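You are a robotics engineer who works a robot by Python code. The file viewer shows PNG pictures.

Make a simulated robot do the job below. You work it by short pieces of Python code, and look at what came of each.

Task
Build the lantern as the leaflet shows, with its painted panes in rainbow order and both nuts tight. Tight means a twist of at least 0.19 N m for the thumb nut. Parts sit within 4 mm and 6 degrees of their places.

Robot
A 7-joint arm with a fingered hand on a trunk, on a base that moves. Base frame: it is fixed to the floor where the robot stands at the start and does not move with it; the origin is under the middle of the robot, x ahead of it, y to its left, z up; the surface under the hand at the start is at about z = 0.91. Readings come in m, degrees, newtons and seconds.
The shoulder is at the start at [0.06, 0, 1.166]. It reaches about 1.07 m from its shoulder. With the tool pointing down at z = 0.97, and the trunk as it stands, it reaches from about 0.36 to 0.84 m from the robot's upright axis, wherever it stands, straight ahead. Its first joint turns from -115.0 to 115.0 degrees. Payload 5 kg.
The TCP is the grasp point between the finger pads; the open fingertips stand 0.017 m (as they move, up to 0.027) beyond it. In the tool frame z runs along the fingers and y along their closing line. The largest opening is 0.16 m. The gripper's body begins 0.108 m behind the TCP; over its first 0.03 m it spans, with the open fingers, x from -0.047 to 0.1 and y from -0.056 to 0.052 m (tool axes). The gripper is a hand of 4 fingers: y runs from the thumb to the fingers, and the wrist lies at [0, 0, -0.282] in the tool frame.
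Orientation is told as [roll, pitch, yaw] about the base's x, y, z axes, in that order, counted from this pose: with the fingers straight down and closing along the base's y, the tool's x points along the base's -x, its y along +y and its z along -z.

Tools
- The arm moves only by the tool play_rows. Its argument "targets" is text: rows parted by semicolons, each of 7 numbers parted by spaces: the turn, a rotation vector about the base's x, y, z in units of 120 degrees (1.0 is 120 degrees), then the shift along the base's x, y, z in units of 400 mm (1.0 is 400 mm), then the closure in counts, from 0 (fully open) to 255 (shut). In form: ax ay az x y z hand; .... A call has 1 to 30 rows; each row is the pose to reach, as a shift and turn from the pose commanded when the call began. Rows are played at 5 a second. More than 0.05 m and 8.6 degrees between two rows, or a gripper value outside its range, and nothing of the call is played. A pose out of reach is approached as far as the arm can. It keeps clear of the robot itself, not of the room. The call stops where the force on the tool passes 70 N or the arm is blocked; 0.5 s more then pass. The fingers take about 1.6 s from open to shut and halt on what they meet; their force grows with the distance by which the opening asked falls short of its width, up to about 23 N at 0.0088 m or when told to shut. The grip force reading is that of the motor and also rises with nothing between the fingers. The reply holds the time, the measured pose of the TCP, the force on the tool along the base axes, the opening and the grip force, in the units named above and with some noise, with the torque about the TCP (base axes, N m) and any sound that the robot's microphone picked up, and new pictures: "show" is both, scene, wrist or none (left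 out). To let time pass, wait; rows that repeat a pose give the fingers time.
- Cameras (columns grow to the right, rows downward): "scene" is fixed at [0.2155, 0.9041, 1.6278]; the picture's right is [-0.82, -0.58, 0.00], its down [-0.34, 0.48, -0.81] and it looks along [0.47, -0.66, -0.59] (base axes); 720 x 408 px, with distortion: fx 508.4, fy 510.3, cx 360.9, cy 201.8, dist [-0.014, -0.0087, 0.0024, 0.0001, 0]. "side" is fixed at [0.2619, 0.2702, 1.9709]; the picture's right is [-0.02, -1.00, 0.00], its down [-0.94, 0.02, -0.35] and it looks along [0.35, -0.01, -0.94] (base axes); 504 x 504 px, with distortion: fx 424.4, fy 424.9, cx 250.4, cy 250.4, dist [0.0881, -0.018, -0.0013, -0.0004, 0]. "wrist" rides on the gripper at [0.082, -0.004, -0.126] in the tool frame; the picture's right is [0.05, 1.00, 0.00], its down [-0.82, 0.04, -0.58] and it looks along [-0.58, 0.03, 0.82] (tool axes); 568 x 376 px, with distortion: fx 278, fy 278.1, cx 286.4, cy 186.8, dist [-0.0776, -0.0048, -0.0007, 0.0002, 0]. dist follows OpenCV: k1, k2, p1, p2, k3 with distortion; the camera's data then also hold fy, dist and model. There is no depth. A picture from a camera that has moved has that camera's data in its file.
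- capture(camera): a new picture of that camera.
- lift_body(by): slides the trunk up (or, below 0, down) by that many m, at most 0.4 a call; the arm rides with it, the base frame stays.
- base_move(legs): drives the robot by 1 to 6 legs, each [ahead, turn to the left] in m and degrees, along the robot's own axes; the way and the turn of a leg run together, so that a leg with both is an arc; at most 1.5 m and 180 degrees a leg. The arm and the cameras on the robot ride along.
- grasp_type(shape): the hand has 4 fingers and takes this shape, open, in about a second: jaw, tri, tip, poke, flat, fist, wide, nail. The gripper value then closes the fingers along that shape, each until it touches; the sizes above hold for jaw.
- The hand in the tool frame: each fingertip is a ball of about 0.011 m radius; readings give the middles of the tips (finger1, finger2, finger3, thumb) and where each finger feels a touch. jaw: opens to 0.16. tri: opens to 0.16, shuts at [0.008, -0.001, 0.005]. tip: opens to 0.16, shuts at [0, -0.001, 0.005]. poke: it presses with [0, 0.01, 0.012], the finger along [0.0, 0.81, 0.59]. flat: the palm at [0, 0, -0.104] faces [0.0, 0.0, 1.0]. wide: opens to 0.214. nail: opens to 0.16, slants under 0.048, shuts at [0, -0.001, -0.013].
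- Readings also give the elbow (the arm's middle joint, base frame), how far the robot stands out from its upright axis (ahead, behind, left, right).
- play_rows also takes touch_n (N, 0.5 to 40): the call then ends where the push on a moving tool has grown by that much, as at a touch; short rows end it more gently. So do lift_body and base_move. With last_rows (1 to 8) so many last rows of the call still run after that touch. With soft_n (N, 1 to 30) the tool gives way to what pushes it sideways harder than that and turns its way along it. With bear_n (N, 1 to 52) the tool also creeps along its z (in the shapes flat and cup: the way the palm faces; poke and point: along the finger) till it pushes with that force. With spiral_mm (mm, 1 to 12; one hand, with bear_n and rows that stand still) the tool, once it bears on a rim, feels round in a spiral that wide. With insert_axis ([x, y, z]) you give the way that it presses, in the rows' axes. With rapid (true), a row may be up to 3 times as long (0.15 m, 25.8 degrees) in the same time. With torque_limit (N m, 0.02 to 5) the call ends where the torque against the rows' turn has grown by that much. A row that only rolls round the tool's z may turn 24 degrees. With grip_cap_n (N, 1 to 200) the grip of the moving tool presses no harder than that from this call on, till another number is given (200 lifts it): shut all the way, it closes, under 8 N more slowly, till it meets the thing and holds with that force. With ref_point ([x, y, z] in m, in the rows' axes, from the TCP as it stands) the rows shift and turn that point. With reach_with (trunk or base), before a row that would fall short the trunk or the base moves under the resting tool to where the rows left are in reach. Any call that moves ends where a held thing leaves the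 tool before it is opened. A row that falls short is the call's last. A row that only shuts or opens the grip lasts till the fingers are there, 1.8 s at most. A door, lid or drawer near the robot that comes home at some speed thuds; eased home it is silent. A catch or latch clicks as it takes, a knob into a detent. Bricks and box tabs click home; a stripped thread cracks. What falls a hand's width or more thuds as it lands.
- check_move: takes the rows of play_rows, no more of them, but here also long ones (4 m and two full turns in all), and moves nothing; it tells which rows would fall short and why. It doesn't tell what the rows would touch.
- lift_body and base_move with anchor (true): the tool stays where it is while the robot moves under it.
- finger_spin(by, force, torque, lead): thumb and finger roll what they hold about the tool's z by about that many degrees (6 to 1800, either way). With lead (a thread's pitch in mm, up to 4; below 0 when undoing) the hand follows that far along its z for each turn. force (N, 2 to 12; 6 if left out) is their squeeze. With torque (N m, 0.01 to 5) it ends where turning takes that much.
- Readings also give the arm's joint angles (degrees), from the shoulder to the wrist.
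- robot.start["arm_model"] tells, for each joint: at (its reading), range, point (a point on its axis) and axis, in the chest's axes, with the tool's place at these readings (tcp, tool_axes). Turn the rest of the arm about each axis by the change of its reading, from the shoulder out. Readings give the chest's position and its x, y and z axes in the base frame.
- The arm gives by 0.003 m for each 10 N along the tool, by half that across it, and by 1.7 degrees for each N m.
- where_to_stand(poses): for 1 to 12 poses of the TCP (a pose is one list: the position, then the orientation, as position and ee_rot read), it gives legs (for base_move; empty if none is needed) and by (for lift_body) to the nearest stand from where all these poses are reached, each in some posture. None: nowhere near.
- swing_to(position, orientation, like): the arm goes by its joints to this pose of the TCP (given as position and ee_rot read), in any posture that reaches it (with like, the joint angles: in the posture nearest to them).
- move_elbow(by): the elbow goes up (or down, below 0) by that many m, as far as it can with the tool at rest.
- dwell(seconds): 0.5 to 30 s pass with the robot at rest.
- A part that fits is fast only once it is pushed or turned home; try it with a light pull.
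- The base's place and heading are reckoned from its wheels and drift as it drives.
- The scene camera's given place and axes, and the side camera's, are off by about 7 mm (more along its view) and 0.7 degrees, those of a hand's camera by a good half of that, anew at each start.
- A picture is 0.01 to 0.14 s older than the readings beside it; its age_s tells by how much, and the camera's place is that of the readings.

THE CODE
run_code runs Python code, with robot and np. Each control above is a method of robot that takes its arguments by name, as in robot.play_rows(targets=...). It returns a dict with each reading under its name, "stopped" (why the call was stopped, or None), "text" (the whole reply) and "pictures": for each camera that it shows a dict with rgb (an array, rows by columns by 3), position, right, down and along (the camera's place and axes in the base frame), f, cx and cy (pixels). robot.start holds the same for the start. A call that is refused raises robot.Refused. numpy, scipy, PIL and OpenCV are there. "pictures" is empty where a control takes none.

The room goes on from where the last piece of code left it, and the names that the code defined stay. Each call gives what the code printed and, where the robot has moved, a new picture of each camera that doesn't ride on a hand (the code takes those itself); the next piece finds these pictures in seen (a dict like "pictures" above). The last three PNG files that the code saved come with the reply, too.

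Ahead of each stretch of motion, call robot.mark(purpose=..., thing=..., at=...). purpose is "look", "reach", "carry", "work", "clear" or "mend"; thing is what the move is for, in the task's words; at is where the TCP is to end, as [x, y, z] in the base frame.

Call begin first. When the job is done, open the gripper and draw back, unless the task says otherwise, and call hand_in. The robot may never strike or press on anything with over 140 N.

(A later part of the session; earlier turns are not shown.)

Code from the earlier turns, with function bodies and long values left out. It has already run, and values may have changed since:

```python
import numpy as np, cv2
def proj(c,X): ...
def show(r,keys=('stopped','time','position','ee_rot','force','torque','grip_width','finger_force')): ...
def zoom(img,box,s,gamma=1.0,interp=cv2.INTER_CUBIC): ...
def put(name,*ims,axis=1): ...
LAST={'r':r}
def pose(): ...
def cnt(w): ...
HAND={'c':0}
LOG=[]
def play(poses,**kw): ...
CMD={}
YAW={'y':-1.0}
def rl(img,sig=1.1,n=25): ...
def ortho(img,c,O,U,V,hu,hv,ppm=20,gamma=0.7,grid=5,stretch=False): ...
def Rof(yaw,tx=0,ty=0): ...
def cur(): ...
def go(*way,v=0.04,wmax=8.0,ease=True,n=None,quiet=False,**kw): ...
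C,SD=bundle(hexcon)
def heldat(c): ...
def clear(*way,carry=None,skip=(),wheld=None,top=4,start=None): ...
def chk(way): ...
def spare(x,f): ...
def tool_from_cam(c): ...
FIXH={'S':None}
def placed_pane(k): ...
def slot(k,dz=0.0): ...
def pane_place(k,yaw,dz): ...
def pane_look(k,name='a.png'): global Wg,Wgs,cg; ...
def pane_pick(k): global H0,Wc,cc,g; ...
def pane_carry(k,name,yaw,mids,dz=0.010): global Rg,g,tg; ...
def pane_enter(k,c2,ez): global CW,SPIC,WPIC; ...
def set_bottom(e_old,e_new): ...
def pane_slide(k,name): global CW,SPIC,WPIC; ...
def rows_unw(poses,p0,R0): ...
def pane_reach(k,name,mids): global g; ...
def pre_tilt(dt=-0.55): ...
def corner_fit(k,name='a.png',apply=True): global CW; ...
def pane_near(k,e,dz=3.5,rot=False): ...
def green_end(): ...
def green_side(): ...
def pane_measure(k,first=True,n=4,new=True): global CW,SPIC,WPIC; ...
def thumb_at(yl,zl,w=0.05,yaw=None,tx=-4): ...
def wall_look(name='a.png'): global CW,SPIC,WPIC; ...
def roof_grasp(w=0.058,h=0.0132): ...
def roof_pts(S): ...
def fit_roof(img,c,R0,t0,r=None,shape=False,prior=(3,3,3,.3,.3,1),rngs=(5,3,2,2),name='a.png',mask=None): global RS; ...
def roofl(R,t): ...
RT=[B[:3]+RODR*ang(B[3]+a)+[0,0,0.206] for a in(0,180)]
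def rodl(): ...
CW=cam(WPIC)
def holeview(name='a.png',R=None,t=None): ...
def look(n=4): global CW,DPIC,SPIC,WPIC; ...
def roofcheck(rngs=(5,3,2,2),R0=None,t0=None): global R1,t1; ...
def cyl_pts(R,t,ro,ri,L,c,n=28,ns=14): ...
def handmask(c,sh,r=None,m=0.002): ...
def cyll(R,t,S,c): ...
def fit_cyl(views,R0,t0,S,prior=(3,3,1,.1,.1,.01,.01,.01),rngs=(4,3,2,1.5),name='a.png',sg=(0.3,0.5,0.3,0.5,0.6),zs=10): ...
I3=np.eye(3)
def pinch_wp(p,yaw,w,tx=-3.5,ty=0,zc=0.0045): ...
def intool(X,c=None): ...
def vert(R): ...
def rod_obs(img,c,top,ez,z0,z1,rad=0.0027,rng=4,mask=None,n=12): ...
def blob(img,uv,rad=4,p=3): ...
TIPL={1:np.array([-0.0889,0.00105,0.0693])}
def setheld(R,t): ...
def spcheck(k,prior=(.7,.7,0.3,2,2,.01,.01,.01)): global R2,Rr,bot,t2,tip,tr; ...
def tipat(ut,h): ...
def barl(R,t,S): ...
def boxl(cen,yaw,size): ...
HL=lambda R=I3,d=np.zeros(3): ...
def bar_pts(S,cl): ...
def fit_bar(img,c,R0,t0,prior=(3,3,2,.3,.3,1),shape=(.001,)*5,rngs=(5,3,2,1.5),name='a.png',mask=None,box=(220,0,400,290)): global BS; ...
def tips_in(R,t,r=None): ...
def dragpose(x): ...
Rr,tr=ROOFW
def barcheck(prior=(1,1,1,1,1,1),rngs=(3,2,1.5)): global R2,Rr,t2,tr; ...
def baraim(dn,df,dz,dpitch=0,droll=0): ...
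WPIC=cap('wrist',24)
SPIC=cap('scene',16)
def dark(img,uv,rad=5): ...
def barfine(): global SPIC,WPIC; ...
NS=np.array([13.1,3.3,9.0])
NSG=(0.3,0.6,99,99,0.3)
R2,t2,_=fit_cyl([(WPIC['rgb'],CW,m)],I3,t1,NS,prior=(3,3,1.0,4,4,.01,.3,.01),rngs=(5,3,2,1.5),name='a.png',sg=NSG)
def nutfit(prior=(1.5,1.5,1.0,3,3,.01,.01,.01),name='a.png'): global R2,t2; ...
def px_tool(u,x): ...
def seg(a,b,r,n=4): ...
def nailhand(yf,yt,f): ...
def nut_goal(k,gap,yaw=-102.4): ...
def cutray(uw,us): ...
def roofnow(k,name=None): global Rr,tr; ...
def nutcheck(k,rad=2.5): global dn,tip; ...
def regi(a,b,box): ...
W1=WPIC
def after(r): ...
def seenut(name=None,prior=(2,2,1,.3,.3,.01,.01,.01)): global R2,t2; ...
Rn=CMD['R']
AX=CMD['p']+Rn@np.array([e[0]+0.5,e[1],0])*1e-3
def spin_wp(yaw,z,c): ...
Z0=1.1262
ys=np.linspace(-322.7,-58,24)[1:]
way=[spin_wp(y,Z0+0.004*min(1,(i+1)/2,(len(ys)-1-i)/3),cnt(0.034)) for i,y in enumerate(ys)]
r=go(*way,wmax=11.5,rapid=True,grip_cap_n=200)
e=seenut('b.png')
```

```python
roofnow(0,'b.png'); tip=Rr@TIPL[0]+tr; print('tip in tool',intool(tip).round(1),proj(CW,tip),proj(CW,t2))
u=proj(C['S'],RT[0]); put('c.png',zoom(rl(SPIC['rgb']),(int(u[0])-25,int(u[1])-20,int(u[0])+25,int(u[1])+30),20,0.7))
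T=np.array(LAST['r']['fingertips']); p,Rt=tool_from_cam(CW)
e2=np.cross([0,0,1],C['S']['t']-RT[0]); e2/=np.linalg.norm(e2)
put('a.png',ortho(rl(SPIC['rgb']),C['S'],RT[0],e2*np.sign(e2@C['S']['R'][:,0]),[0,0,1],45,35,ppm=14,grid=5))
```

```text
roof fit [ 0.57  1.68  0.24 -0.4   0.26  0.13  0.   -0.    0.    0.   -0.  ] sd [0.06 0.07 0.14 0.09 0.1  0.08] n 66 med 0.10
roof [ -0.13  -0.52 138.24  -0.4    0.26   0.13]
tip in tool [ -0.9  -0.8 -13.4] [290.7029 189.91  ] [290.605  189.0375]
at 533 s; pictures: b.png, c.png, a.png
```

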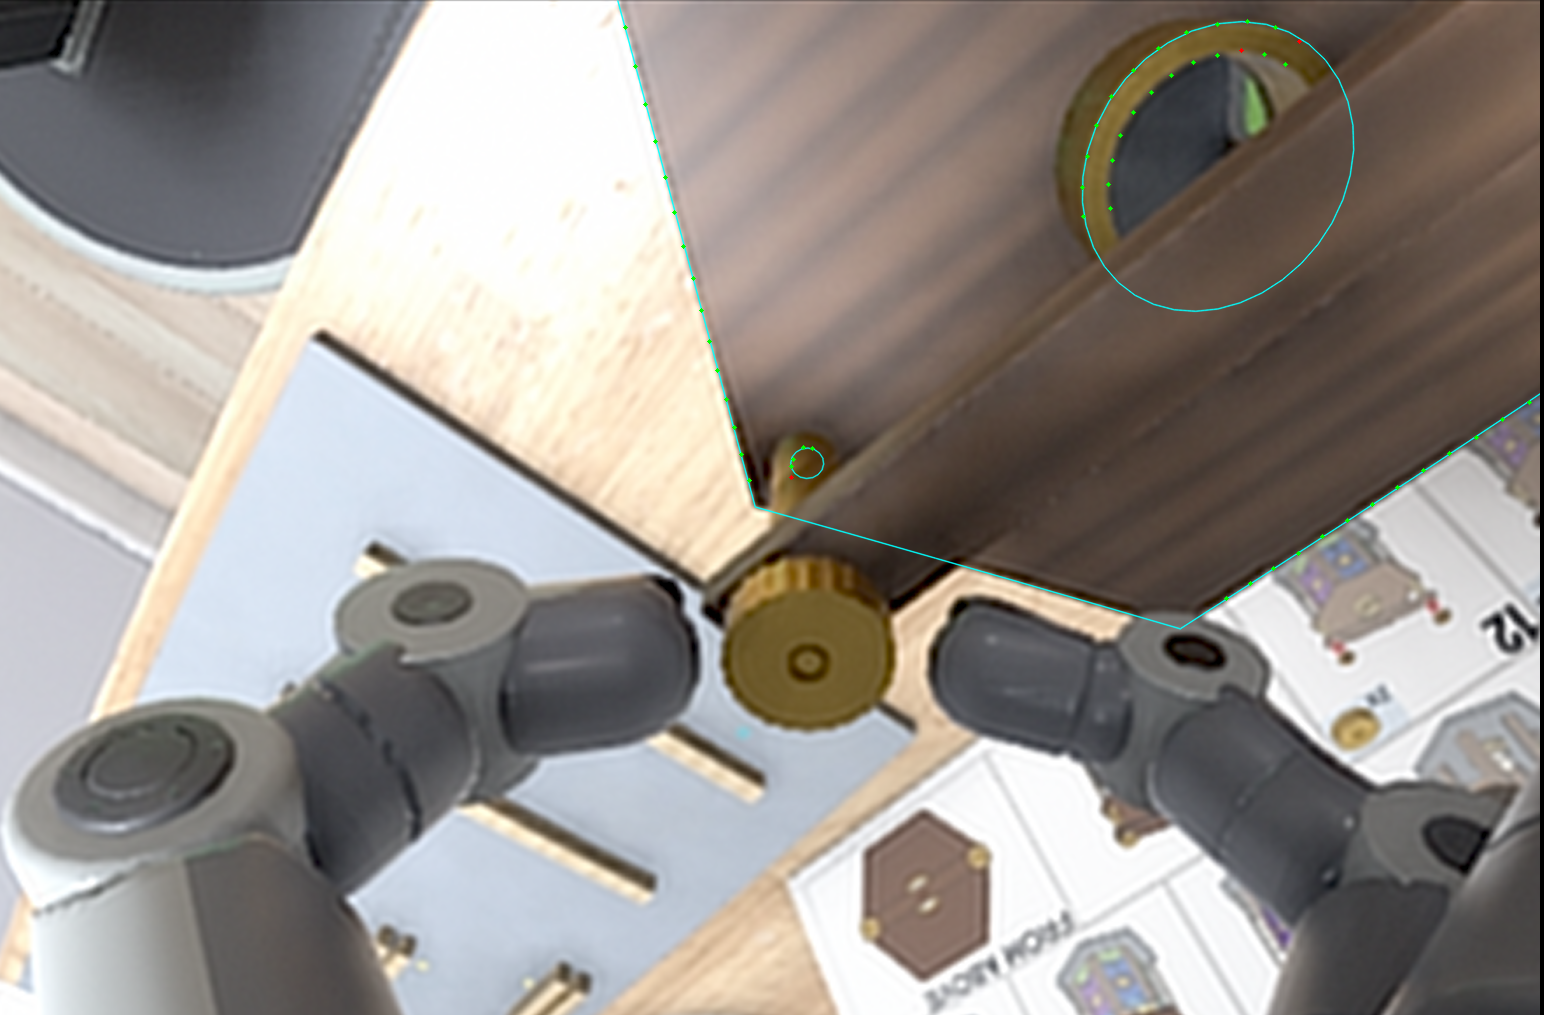

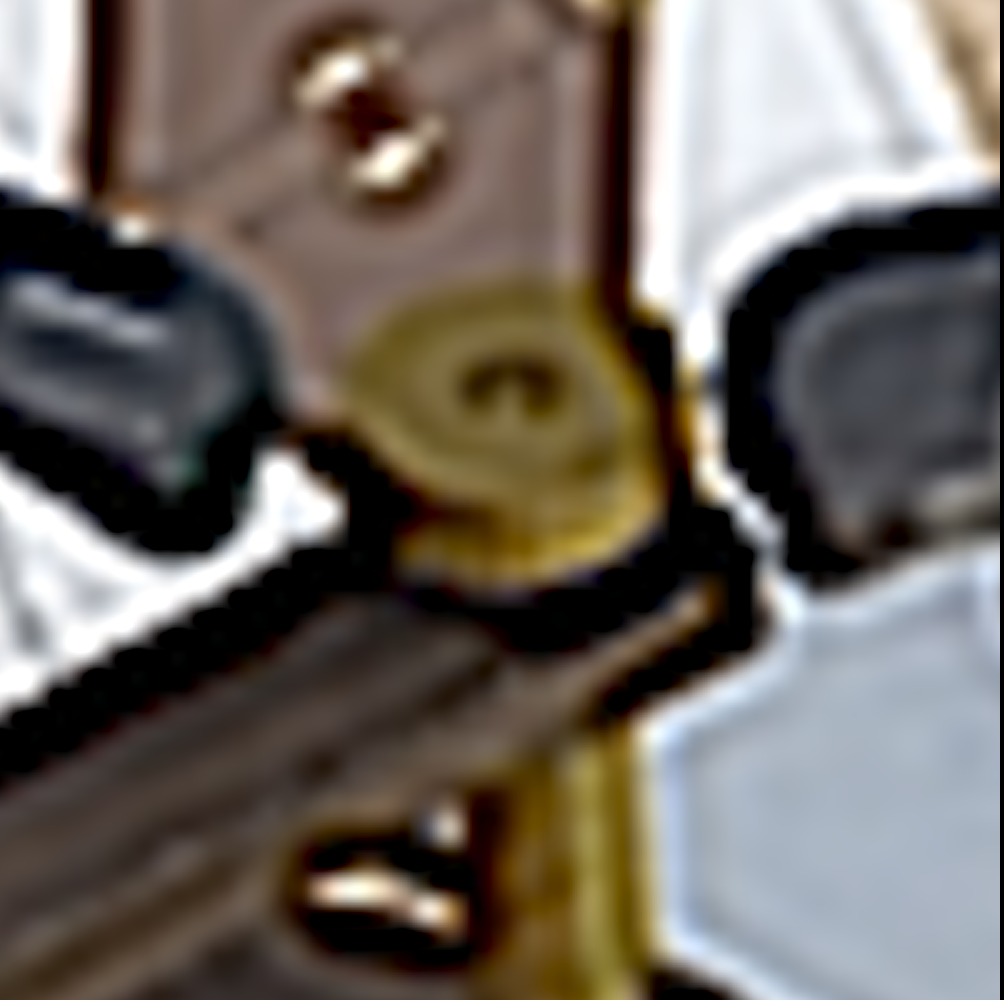

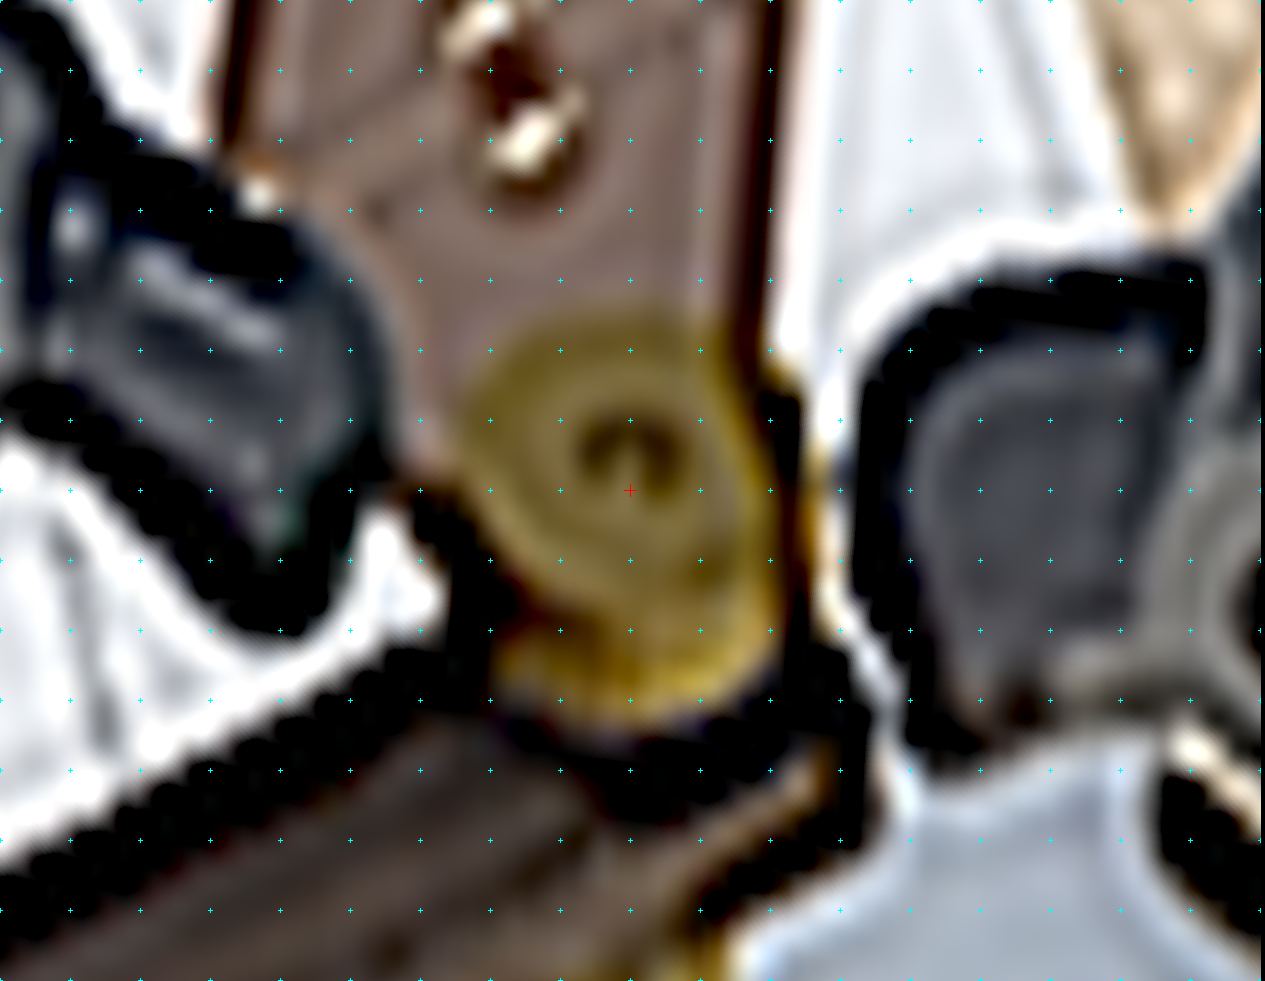

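```python
ZS=cur()[2]-0.0018
AX[:2]+=(CMD['R']@np.array([-0.5,1.0,0])*1e-3)[:2]
def stroke(y0,y1,z,lim=0.12,pitch=0.0008,step=8.4):
    n=int(np.ceil(abs(y1-y0)/step)); ys=np.linspace(y0,y1,n+1)[1:]
    r=play([(w[:3],Rof(*w[3:6]),255) for w in [spin_wp(y,z-pitch*(y0-y)/360,255) for y in ys]],torque_limit=lim); YAW['y']=(y0+y1)/2; YAW['y']=cur()[3]
    show(r); print(r['fingertips'],r.get('touch'),r.get('sound'),r['joint angles']); return r
def pinch(y,z,cap=7):
    w=spin_wp(y,z,255); r=play([(w[:3],Rof(*w[3:6]),HAND['c']),(w[:3],Rof(*w[3:6]),255)],grip_cap_n=cap); show(r); print(r['fingertips'],r.get('touch')); return r
r=pinch(-58,ZS)
look(3); e=seenut()
put('a.png',zoom(rl(WPIC['rgb']),(190,110,390,260),8,0.7))
```

```text
{'stopped': None, 'time': 534.1, 'position': [0.6412, 0.4835, 1.1232], 'ee_rot': [-0.1, 0.2, -57.8], 'force': [0.2, 0.9, 0.2], 'torque': [0.0, 0.01, 0.03], 'grip_width': 0.0216, 'finger_force': 4.5}
[[0.0297, 0.1162, -0.0066], [0.0001, 0.0198, -0.012], [-0.0301, 0.1153, -0.0073], [0.0, -0.025, -0.0146]] [None, [-0.0026, 0.0102, -0.0117], None, [0.0021, -0.0138, -0.0152]]
cyl fit [-0.01 -0.51  0.99 -0.22 -0.06  0.    0.    0.  ] sd [0.2  0.27 0.44 0.28 0.28 0.01 0.01 0.01] n [35] med [0.2] t [0.6414 0.4812 1.134 ]
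nut in tool [ -1.5  -1.1 -13.3]
at 534 s; pictures: scene, side, a.png
```

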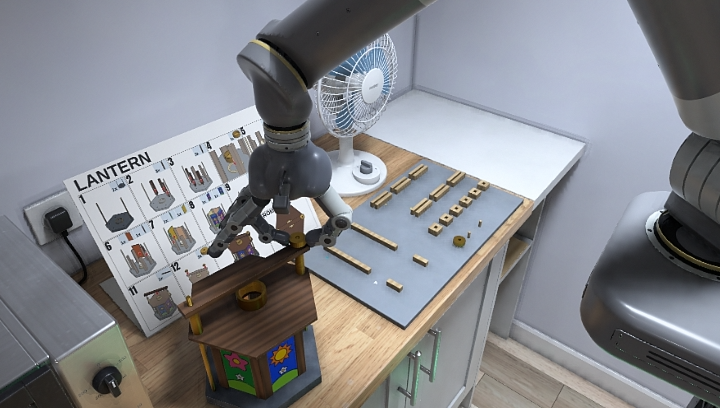

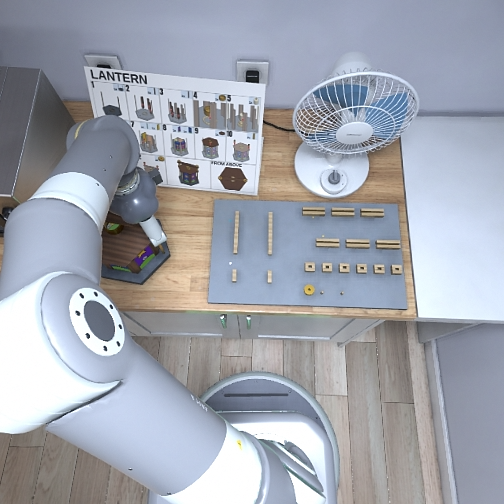

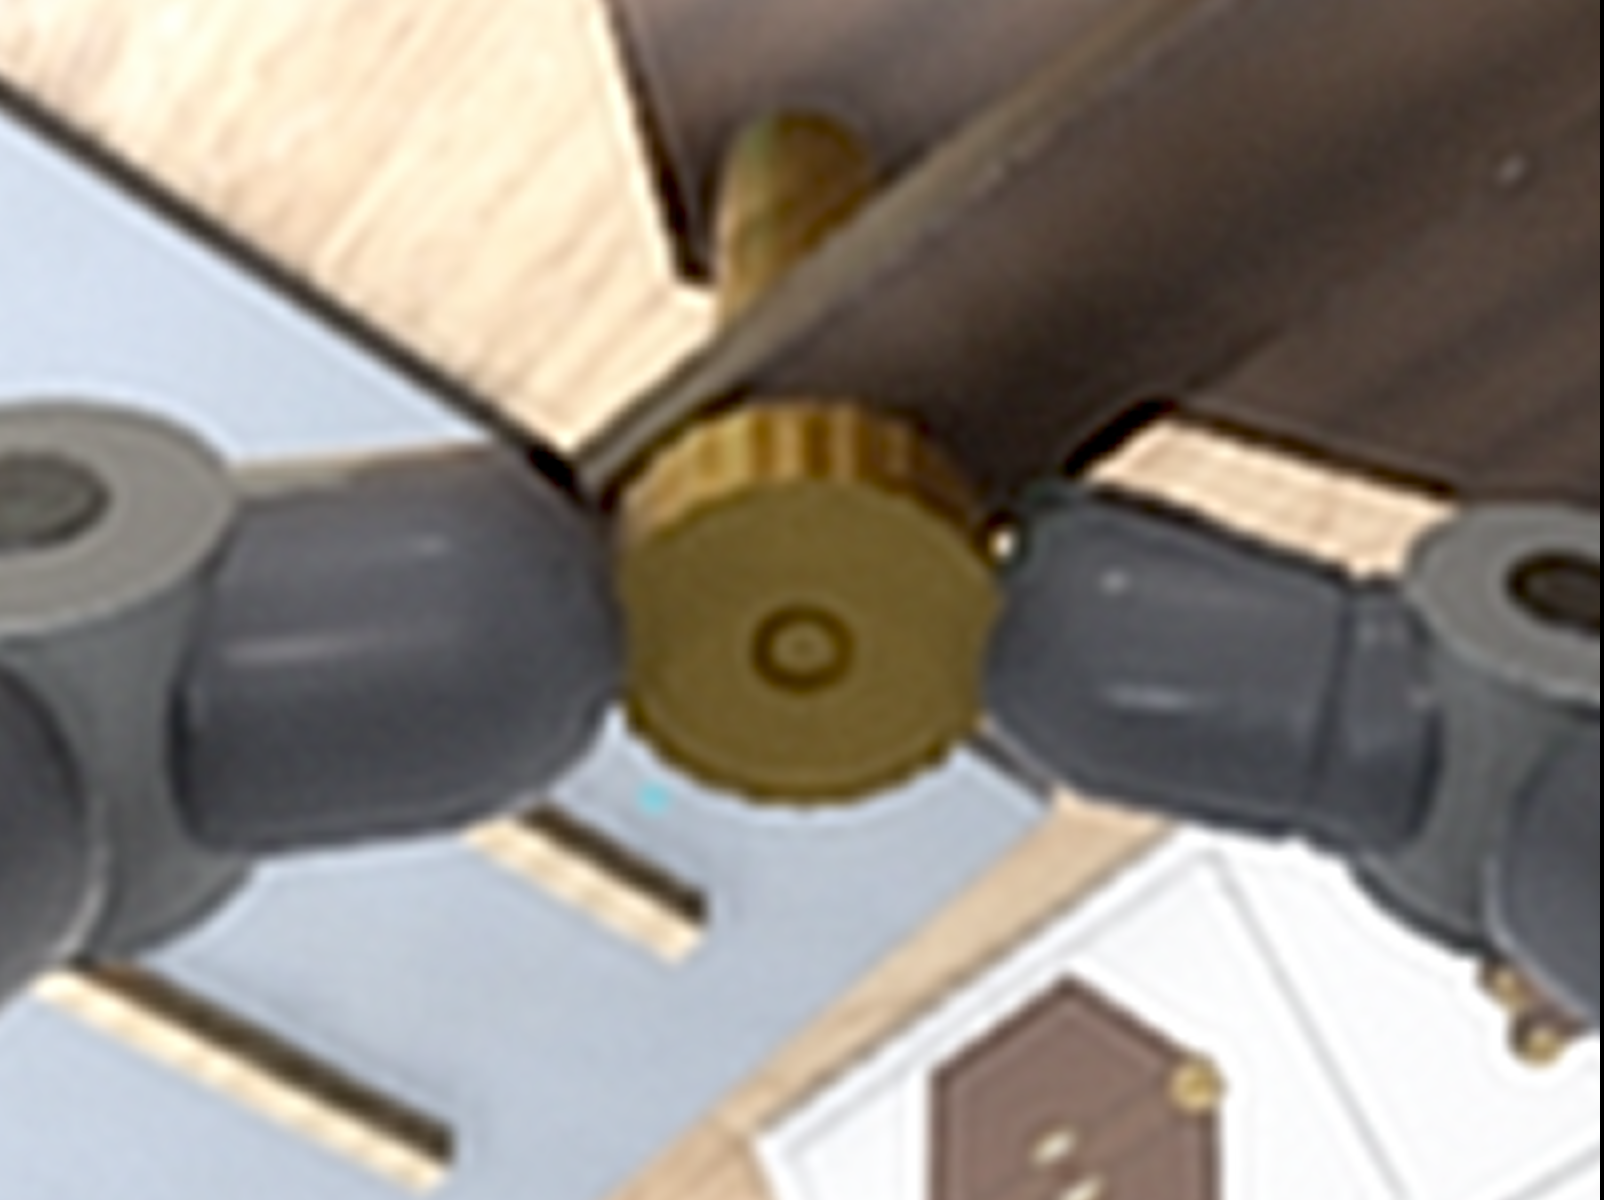

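```python
r=stroke(-58,-242,ZS)
look(6); e=seenut()
put('a.png',zoom(rl(WPIC['rgb']),(190,110,390,260),8,0.7))
```

```text
{'stopped': None, 'time': 539.0, 'position': [0.6379, 0.4827, 1.1231], 'ee_rot': [0.3, 0.4, 118.1], 'force': [-0.7, 1.7, 0.8], 'torque': [-0.05, 0.0, 0.04], 'grip_width': 0.0186, 'finger_force': 7.2}
[[0.0303, 0.0947, 0.0043], [-0.0008, 0.0194, -0.0109], [-0.0304, 0.0956, 0.0053], [-0.0006, -0.024, -0.0136]] [None, [0.0002, 0.0112, -0.0116], None, [0.0023, -0.0145, -0.0138]] None [-78.2, 64.2, -80.8, 101.8, 38.3, 91.5, 105.1]
cyl fit [ 0.91 -0.82  1.58  0.12  0.03  0.   -0.    0.  ] sd [0.19 0.3  0.48 0.28 0.28 0.01 0.01 0.01] n [28] med [0.2] t [0.6384 0.4866 1.1358]
nut in tool [ -0.4  -1.5 -14.8]
at 539 s; pictures: scene, side, a.png
```

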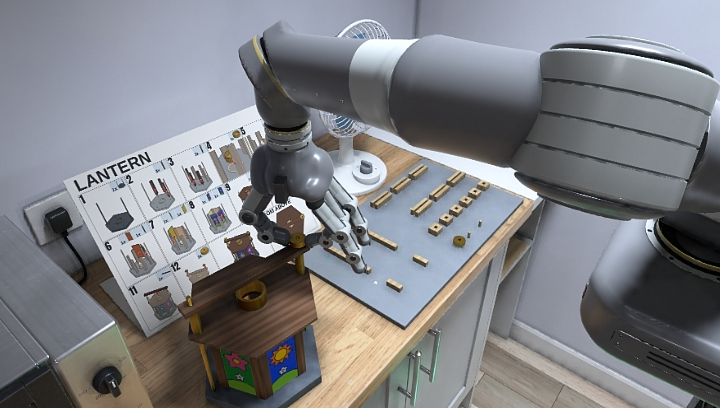

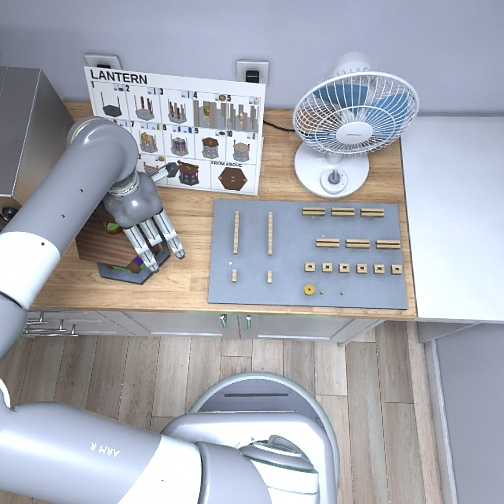

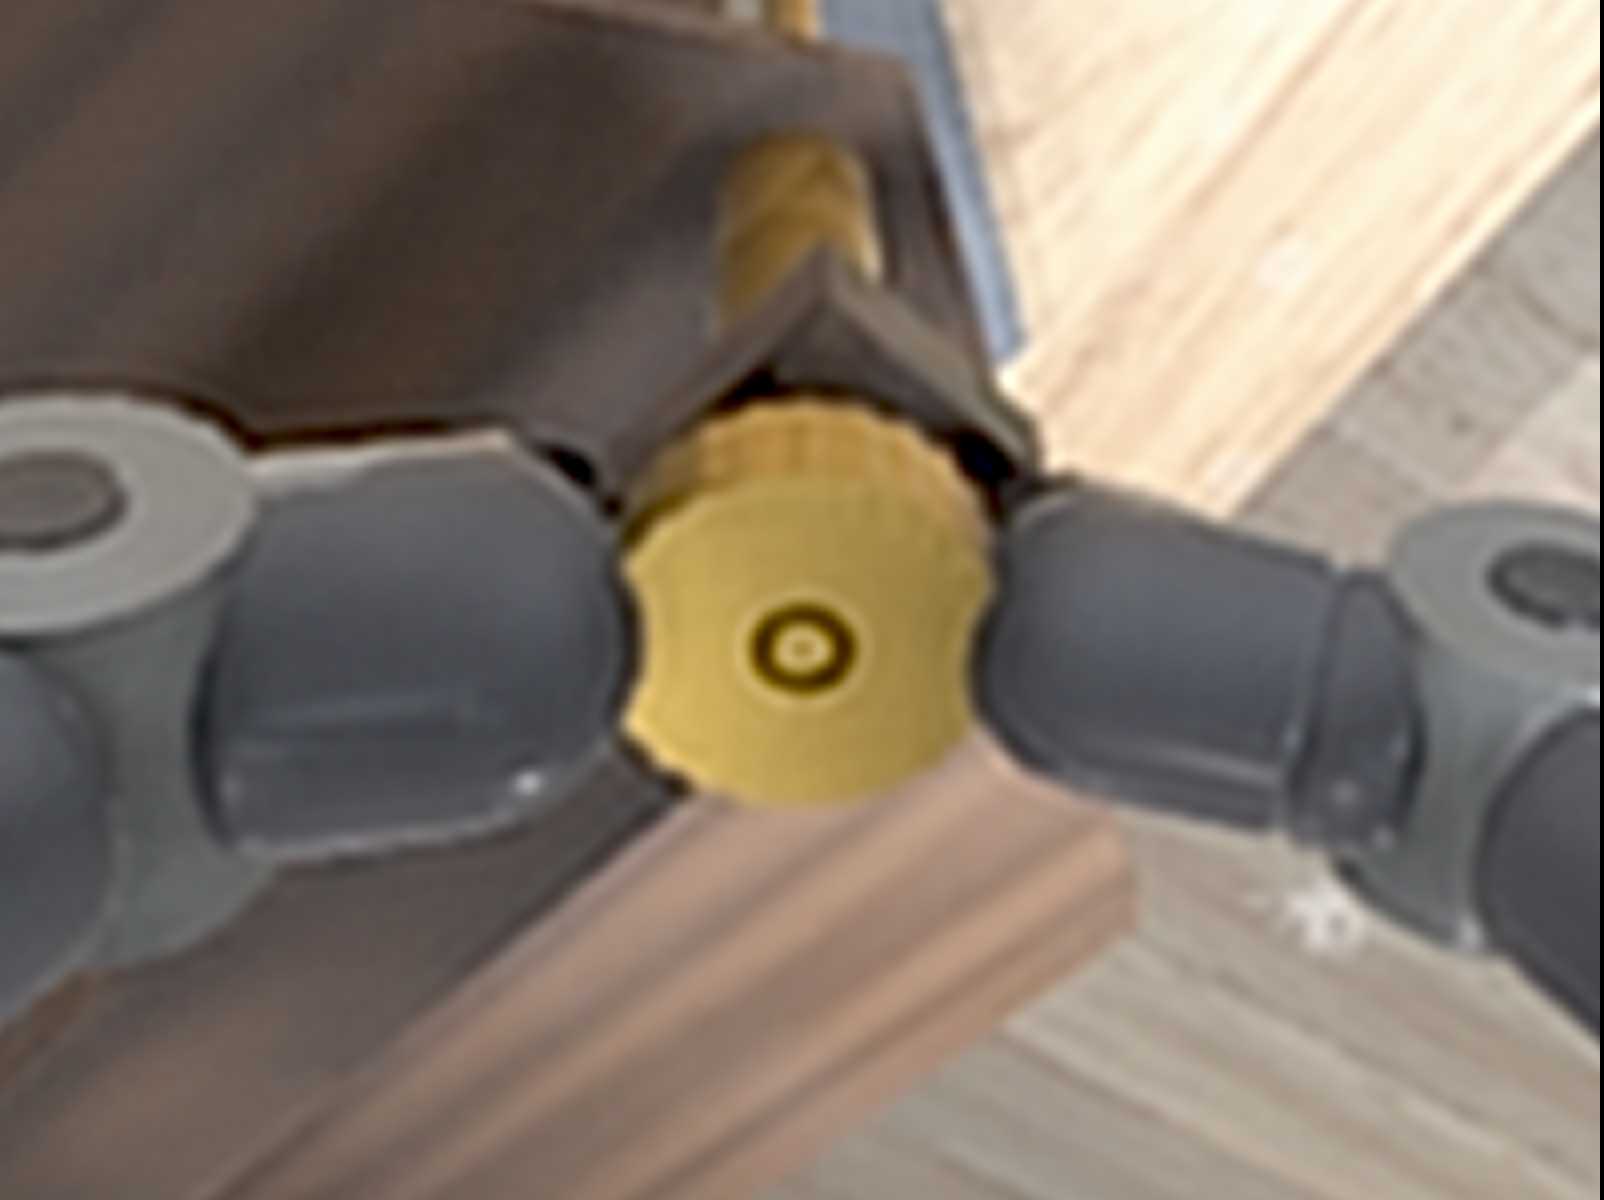

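```python
r=stroke(-242,-305,ZS-0.0004)
look(6); e=seenut()
put('a.png',zoom(rl(WPIC['rgb']),(190,110,390,260),8,0.7))
```

```text
{'stopped': None, 'time': 541.1, 'position': [0.6391, 0.4852, 1.1229], 'ee_rot': [0.1, 0.0, 55.4], 'force': [2.0, 0.4, 0.3], 'torque': [0.01, 0.04, 0.07], 'grip_width': 0.0184, 'finger_force': 7.3}
[[0.0303, 0.0947, 0.0043], [-0.0008, 0.0194, -0.0109], [-0.0304, 0.0956, 0.0053], [-0.0006, -0.024, -0.0136]] [None, [-0.0011, 0.0114, -0.0111], None, [0.0018, -0.0138, -0.0139]] None [-79.1, 76.8, -91.3, 101.9, 42.4, 107.6, 156.4]
cyl fit [-0.24 -0.04  0.41  0.12 -0.    0.    0.    0.  ] sd [0.18 0.28 0.44 0.28 0.28 0.01 0.01 0.01] n [34] med [0.12] t [0.6394 0.4855 1.1369]
nut in tool [ -0.2  -1.4 -15.3]
at 541 s; pictures: scene, side, a.png
```

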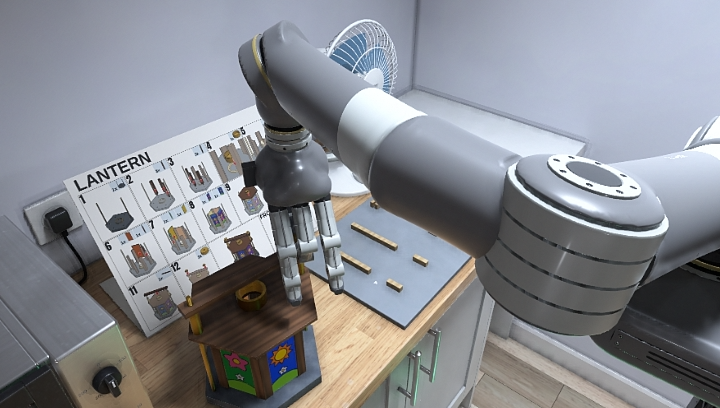

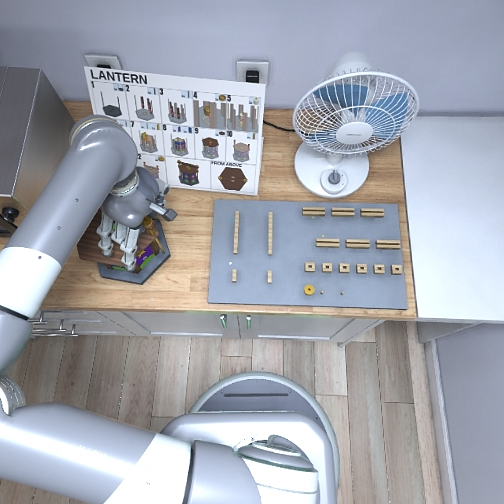

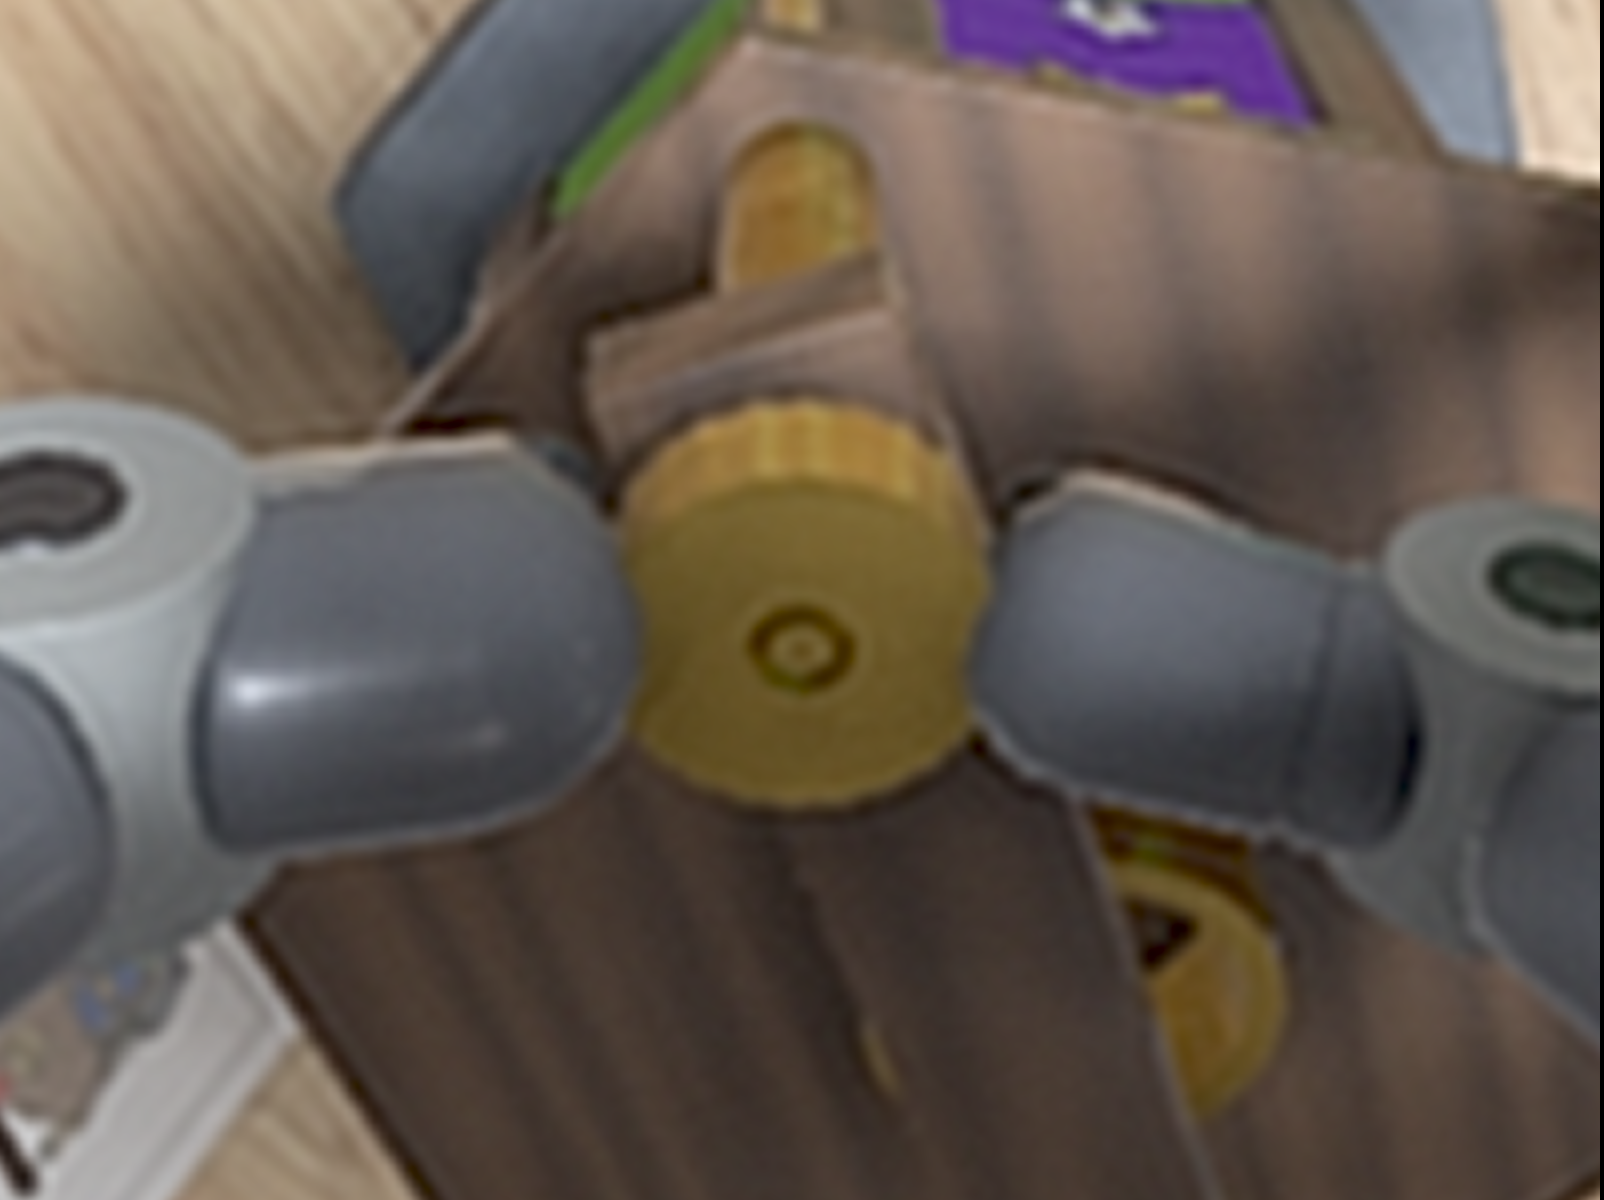

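```python
def back(y1,z,w=0.034,lift=0.004):
    s=cur(); y0=s[3]; c=cnt(w)
    r=play([(CMD['p'],CMD['R'],c)],grip_cap_n=200)
    if r['grip_width']<0.029: print('not open',r['grip_width']); return r
    n=max(int(abs(y1-y0)/11),6); ys=np.linspace(y0,y1,n+1)[1:]
    way=[spin_wp(y,z+lift*min(1,(i+1)/2,(n-1-i)/3),c) for i,y in enumerate(ys)]
    r=go(*way,wmax=11.5,rapid=True,quiet=True); print('back',r['stopped'],r['position'],r['ee_rot'],r.get('touch')); return r
ZS-=0.00055
r=back(-58,ZS)
if not r['stopped'] and r['grip_width']>0.029:
    look(3); e=seenut()
    if abs(e[0])<2.6 and abs(e[1]+1.5)<2.5 and -17.5<e[2]<-11.5:
        r=pinch(-58,ZS); r=stroke(-58,-305,ZS); look(6); e=seenut()
put('a.png',zoom(rl(WPIC['rgb']),(190,110,390,260),8,0.7))
```

```text
back None [0.641, 0.485, 1.1233] [0.0, -0.1, -57.9] None
cyl fit [-0.22 -0.75 -1.32  0.06  0.13 -0.    0.    0.  ] sd [0.16 0.23 0.37 0.27 0.27 0.01 0.01 0.01] n [41] med [0.17] t [0.6407 0.4803 1.1339]
nut in tool [ -0.7  -2.  -13.9]
{'stopped': None, 'time': 549.6, 'position': [0.641, 0.4848, 1.1234], 'ee_rot': [0.0, -0.1, -58.0], 'force': [0.8, -0.2, 0.8], 'torque': [-0.03, 0.0, -0.05], 'grip_width': 0.0202, 'finger_force': 3.1}
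[[0.0306, 0.1128, -0.0059], [-0.0001, 0.0188, -0.0114], [-0.0305, 0.1139, -0.0055], [0.0007, -0.026, -0.0145]] [None, [0.0021, 0.011, -0.0112], None, [-0.0011, -0.0152, -0.0135]]
{'stopped': None, 'time': 556.1, 'position': [0.6396, 0.4858, 1.1239], 'ee_rot': [-0.1, 0.2, 55.0], 'force': [-1.5, 0.6, 0.6], 'torque': [-0.05, 0.02, 0.1], 'grip_width': 0.0181, 'finger_force': 3.1}
[[0.0295, 0.0968, 0.0035], [-0.0011, 0.0177, -0.0129], [-0.0302, 0.0946, 0.0049], [0.0005, -0.0237, -0.0137]] [None, [0.0001, 0.0099, -0.0116], None, [-0.0005, -0.014, -0.0139]] None [-79.1, 77.2, -91.6, 101.8, 42.4, 108.0, 156.7]
cyl fit [-0.64 -0.17  0.56 -0.04 -0.07  0.    0.    0.  ] sd [0.19 0.3  0.48 0.28 0.28 0.01 0.01 0.01] n [31] med [0.13] t [0.6406 0.4861 1.1358]
nut in tool [ -0.2  -1.5 -14.5]
at 556 s; pictures: scene, side, a.png
```

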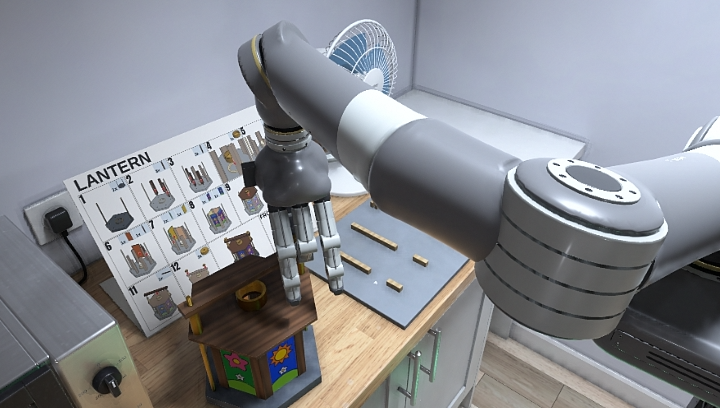

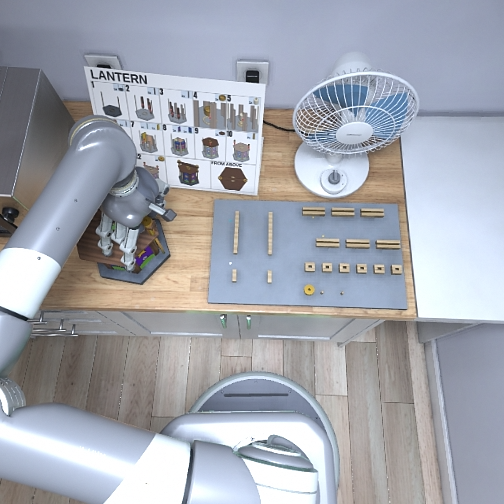

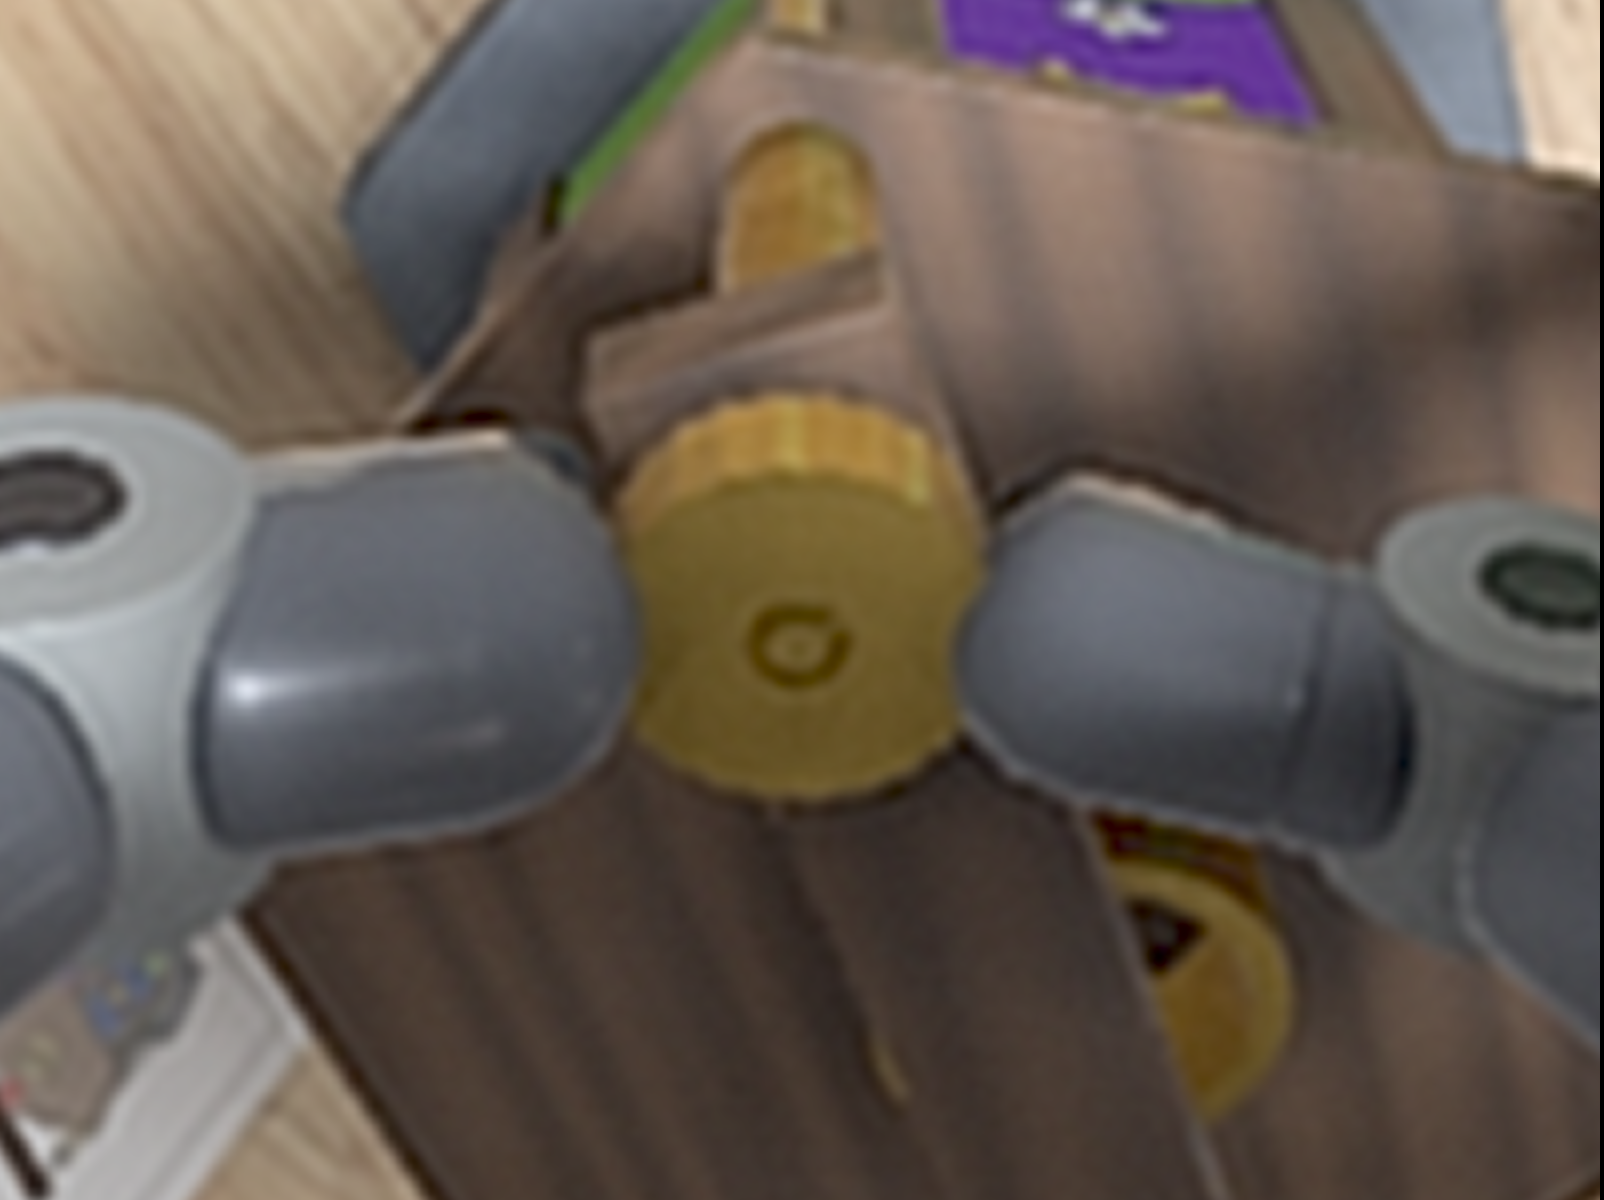

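```python
Ts=[]
for i in range(4):
    r=robot.dwell(seconds=0.5); Ts.append(r['torque'])
print(Ts,r['text'])
```

```text
[[0.02, 0.07, 0.0], [0.0, 0.04, 0.01], [0.02, 0.03, 0.02], [-0.02, 0.02, 0.03]] time: 558.1
position: [0.6393, 0.4855, 1.124]
ee_rot: [0.0, 0.3, 55.1]
force: [1.3, 2.0, -0.7]
mean force: [1.74, 0.8, 0.15]
torque: [-0.02, 0.02, 0.03]
grip_width: 0.0183
finger_force: 3.3
shape: nail
fingertips: [[0.0299, 0.109, -0.0028], [0.0002, 0.0185, -0.0118], [-0.0304, 0.1141, -0.0055], [0.0005, -0.0237, -0.0137]]
touch: [-, [0.0005, 0.0102, -0.0115], -, [0.0004, -0.0134, -0.0136]]
joint angles: [-79.2, 77.1, -91.5, 101.9, 42.3, 107.9, 156.5]
elbow: [0.2616, 0.6067, 1.4056]
trunk travel left (down, up): [-0.927, 0.063]
robot x, y, heading: [0.0871, 0.25, -1.3]
stands out: [0.63, 0.302, 0.441, 0.345]
chest position: [0.0879, 0.2492, 1.3172]
chest axes: [[0.9998, -0.0186, -0.0002], [0.0186, 0.9998, -0.0003], [0.0002, 0.0003, 1.0]]
at 558 s; pictures: scene, side
```

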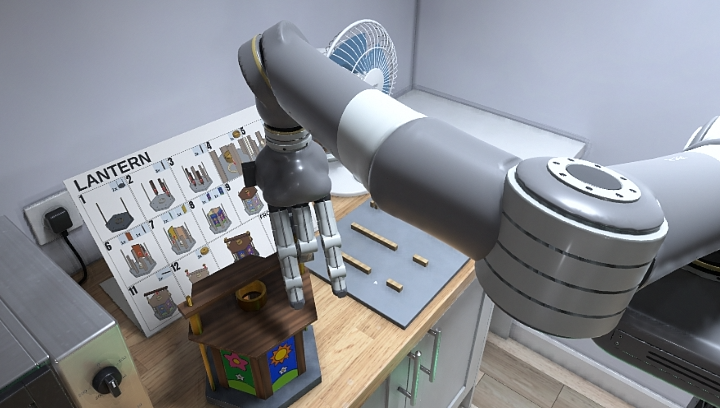

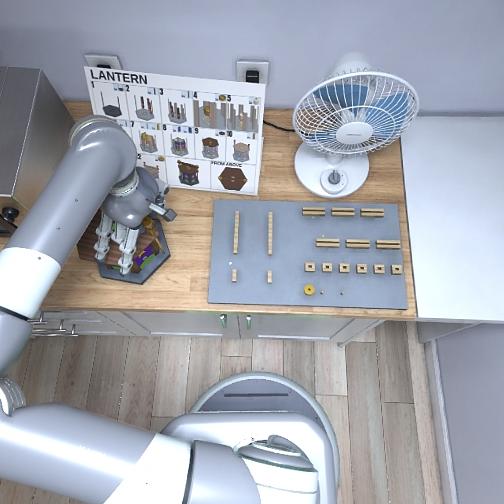

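```python
def pinch(y,z,cap=9):
    w=spin_wp(y,z,255); r=play([(w[:3],Rof(*w[3:6]),255)]*3,grip_cap_n=cap); show(r); print(r['fingertips'],r.get('touch')); return r
W2=WPIC
ZS-=0.0006
r=back(-60,ZS)
if not r['stopped'] and r['grip_width']>0.029:
    look(3); e=seenut()
    if abs(e[0])<2.6 and abs(e[1]+1.5)<2.5 and -17.5<e[2]<-11.5:
        r=pinch(-60,ZS,10); r=stroke(-60,-305,ZS,lim=0.13); look(6); e=seenut()
put('a.png',zoom(rl(WPIC['rgb']),(190,110,390,260),8,0.7))
```

```text
back None [0.6427, 0.4853, 1.1238] [0.2, -0.1, -59.7] None
cyl fit [-0.3  -0.74 -1.09  0.03  0.12 -0.    0.    0.  ] sd [0.15 0.22 0.36 0.27 0.27 0.01 0.01 0.01] n [40] med [0.15] t [0.6411 0.4806 1.1343]
nut in tool [ -0.7  -2.2 -13.4]
{'stopped': None, 'time': 566.9, 'position': [0.6428, 0.4852, 1.124], 'ee_rot': [0.3, -0.3, -60.0], 'force': [-0.9, -0.1, 0.6], 'torque': [-0.04, -0.02, -0.04], 'grip_width': 0.0199, 'finger_force': 8.6}
[[0.0298, 0.0985, 0.0027], [0.0006, 0.0194, -0.0116], [-0.029, 0.0986, 0.0023], [-0.0007, -0.025, -0.0147]] [None, [0.0019, 0.0111, -0.0119], None, [0.0005, -0.0146, -0.014]]
{'stopped': None, 'time': 573.4, 'position': [0.6376, 0.4856, 1.1233], 'ee_rot': [0.0, 0.1, 55.1], 'force': [-1.0, -1.2, 0.4], 'torque': [0.05, 0.0, 0.01], 'grip_width': 0.0185, 'finger_force': 4.7}
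[[0.0308, 0.0956, 0.0048], [-0.0004, 0.0172, -0.0117], [-0.0302, 0.0951, 0.0041], [0.0001, -0.0249, -0.0139]] [None, [0.0007, 0.0101, -0.0121], None, [-0.0007, -0.0136, -0.0142]] None [-79.2, 76.7, -91.1, 101.9, 42.4, 107.2, 157.2]
cyl fit [-0.32  0.28  0.79  0.19 -0.13  0.    0.    0.  ] sd [0.21 0.3  0.48 0.28 0.28 0.01 0.01 0.01] n [29] med [0.16] t [0.6413 0.4866 1.1352]
nut in tool [ -0.7  -1.7 -14.2]
at 573 s; pictures: scene, side, a.png
```

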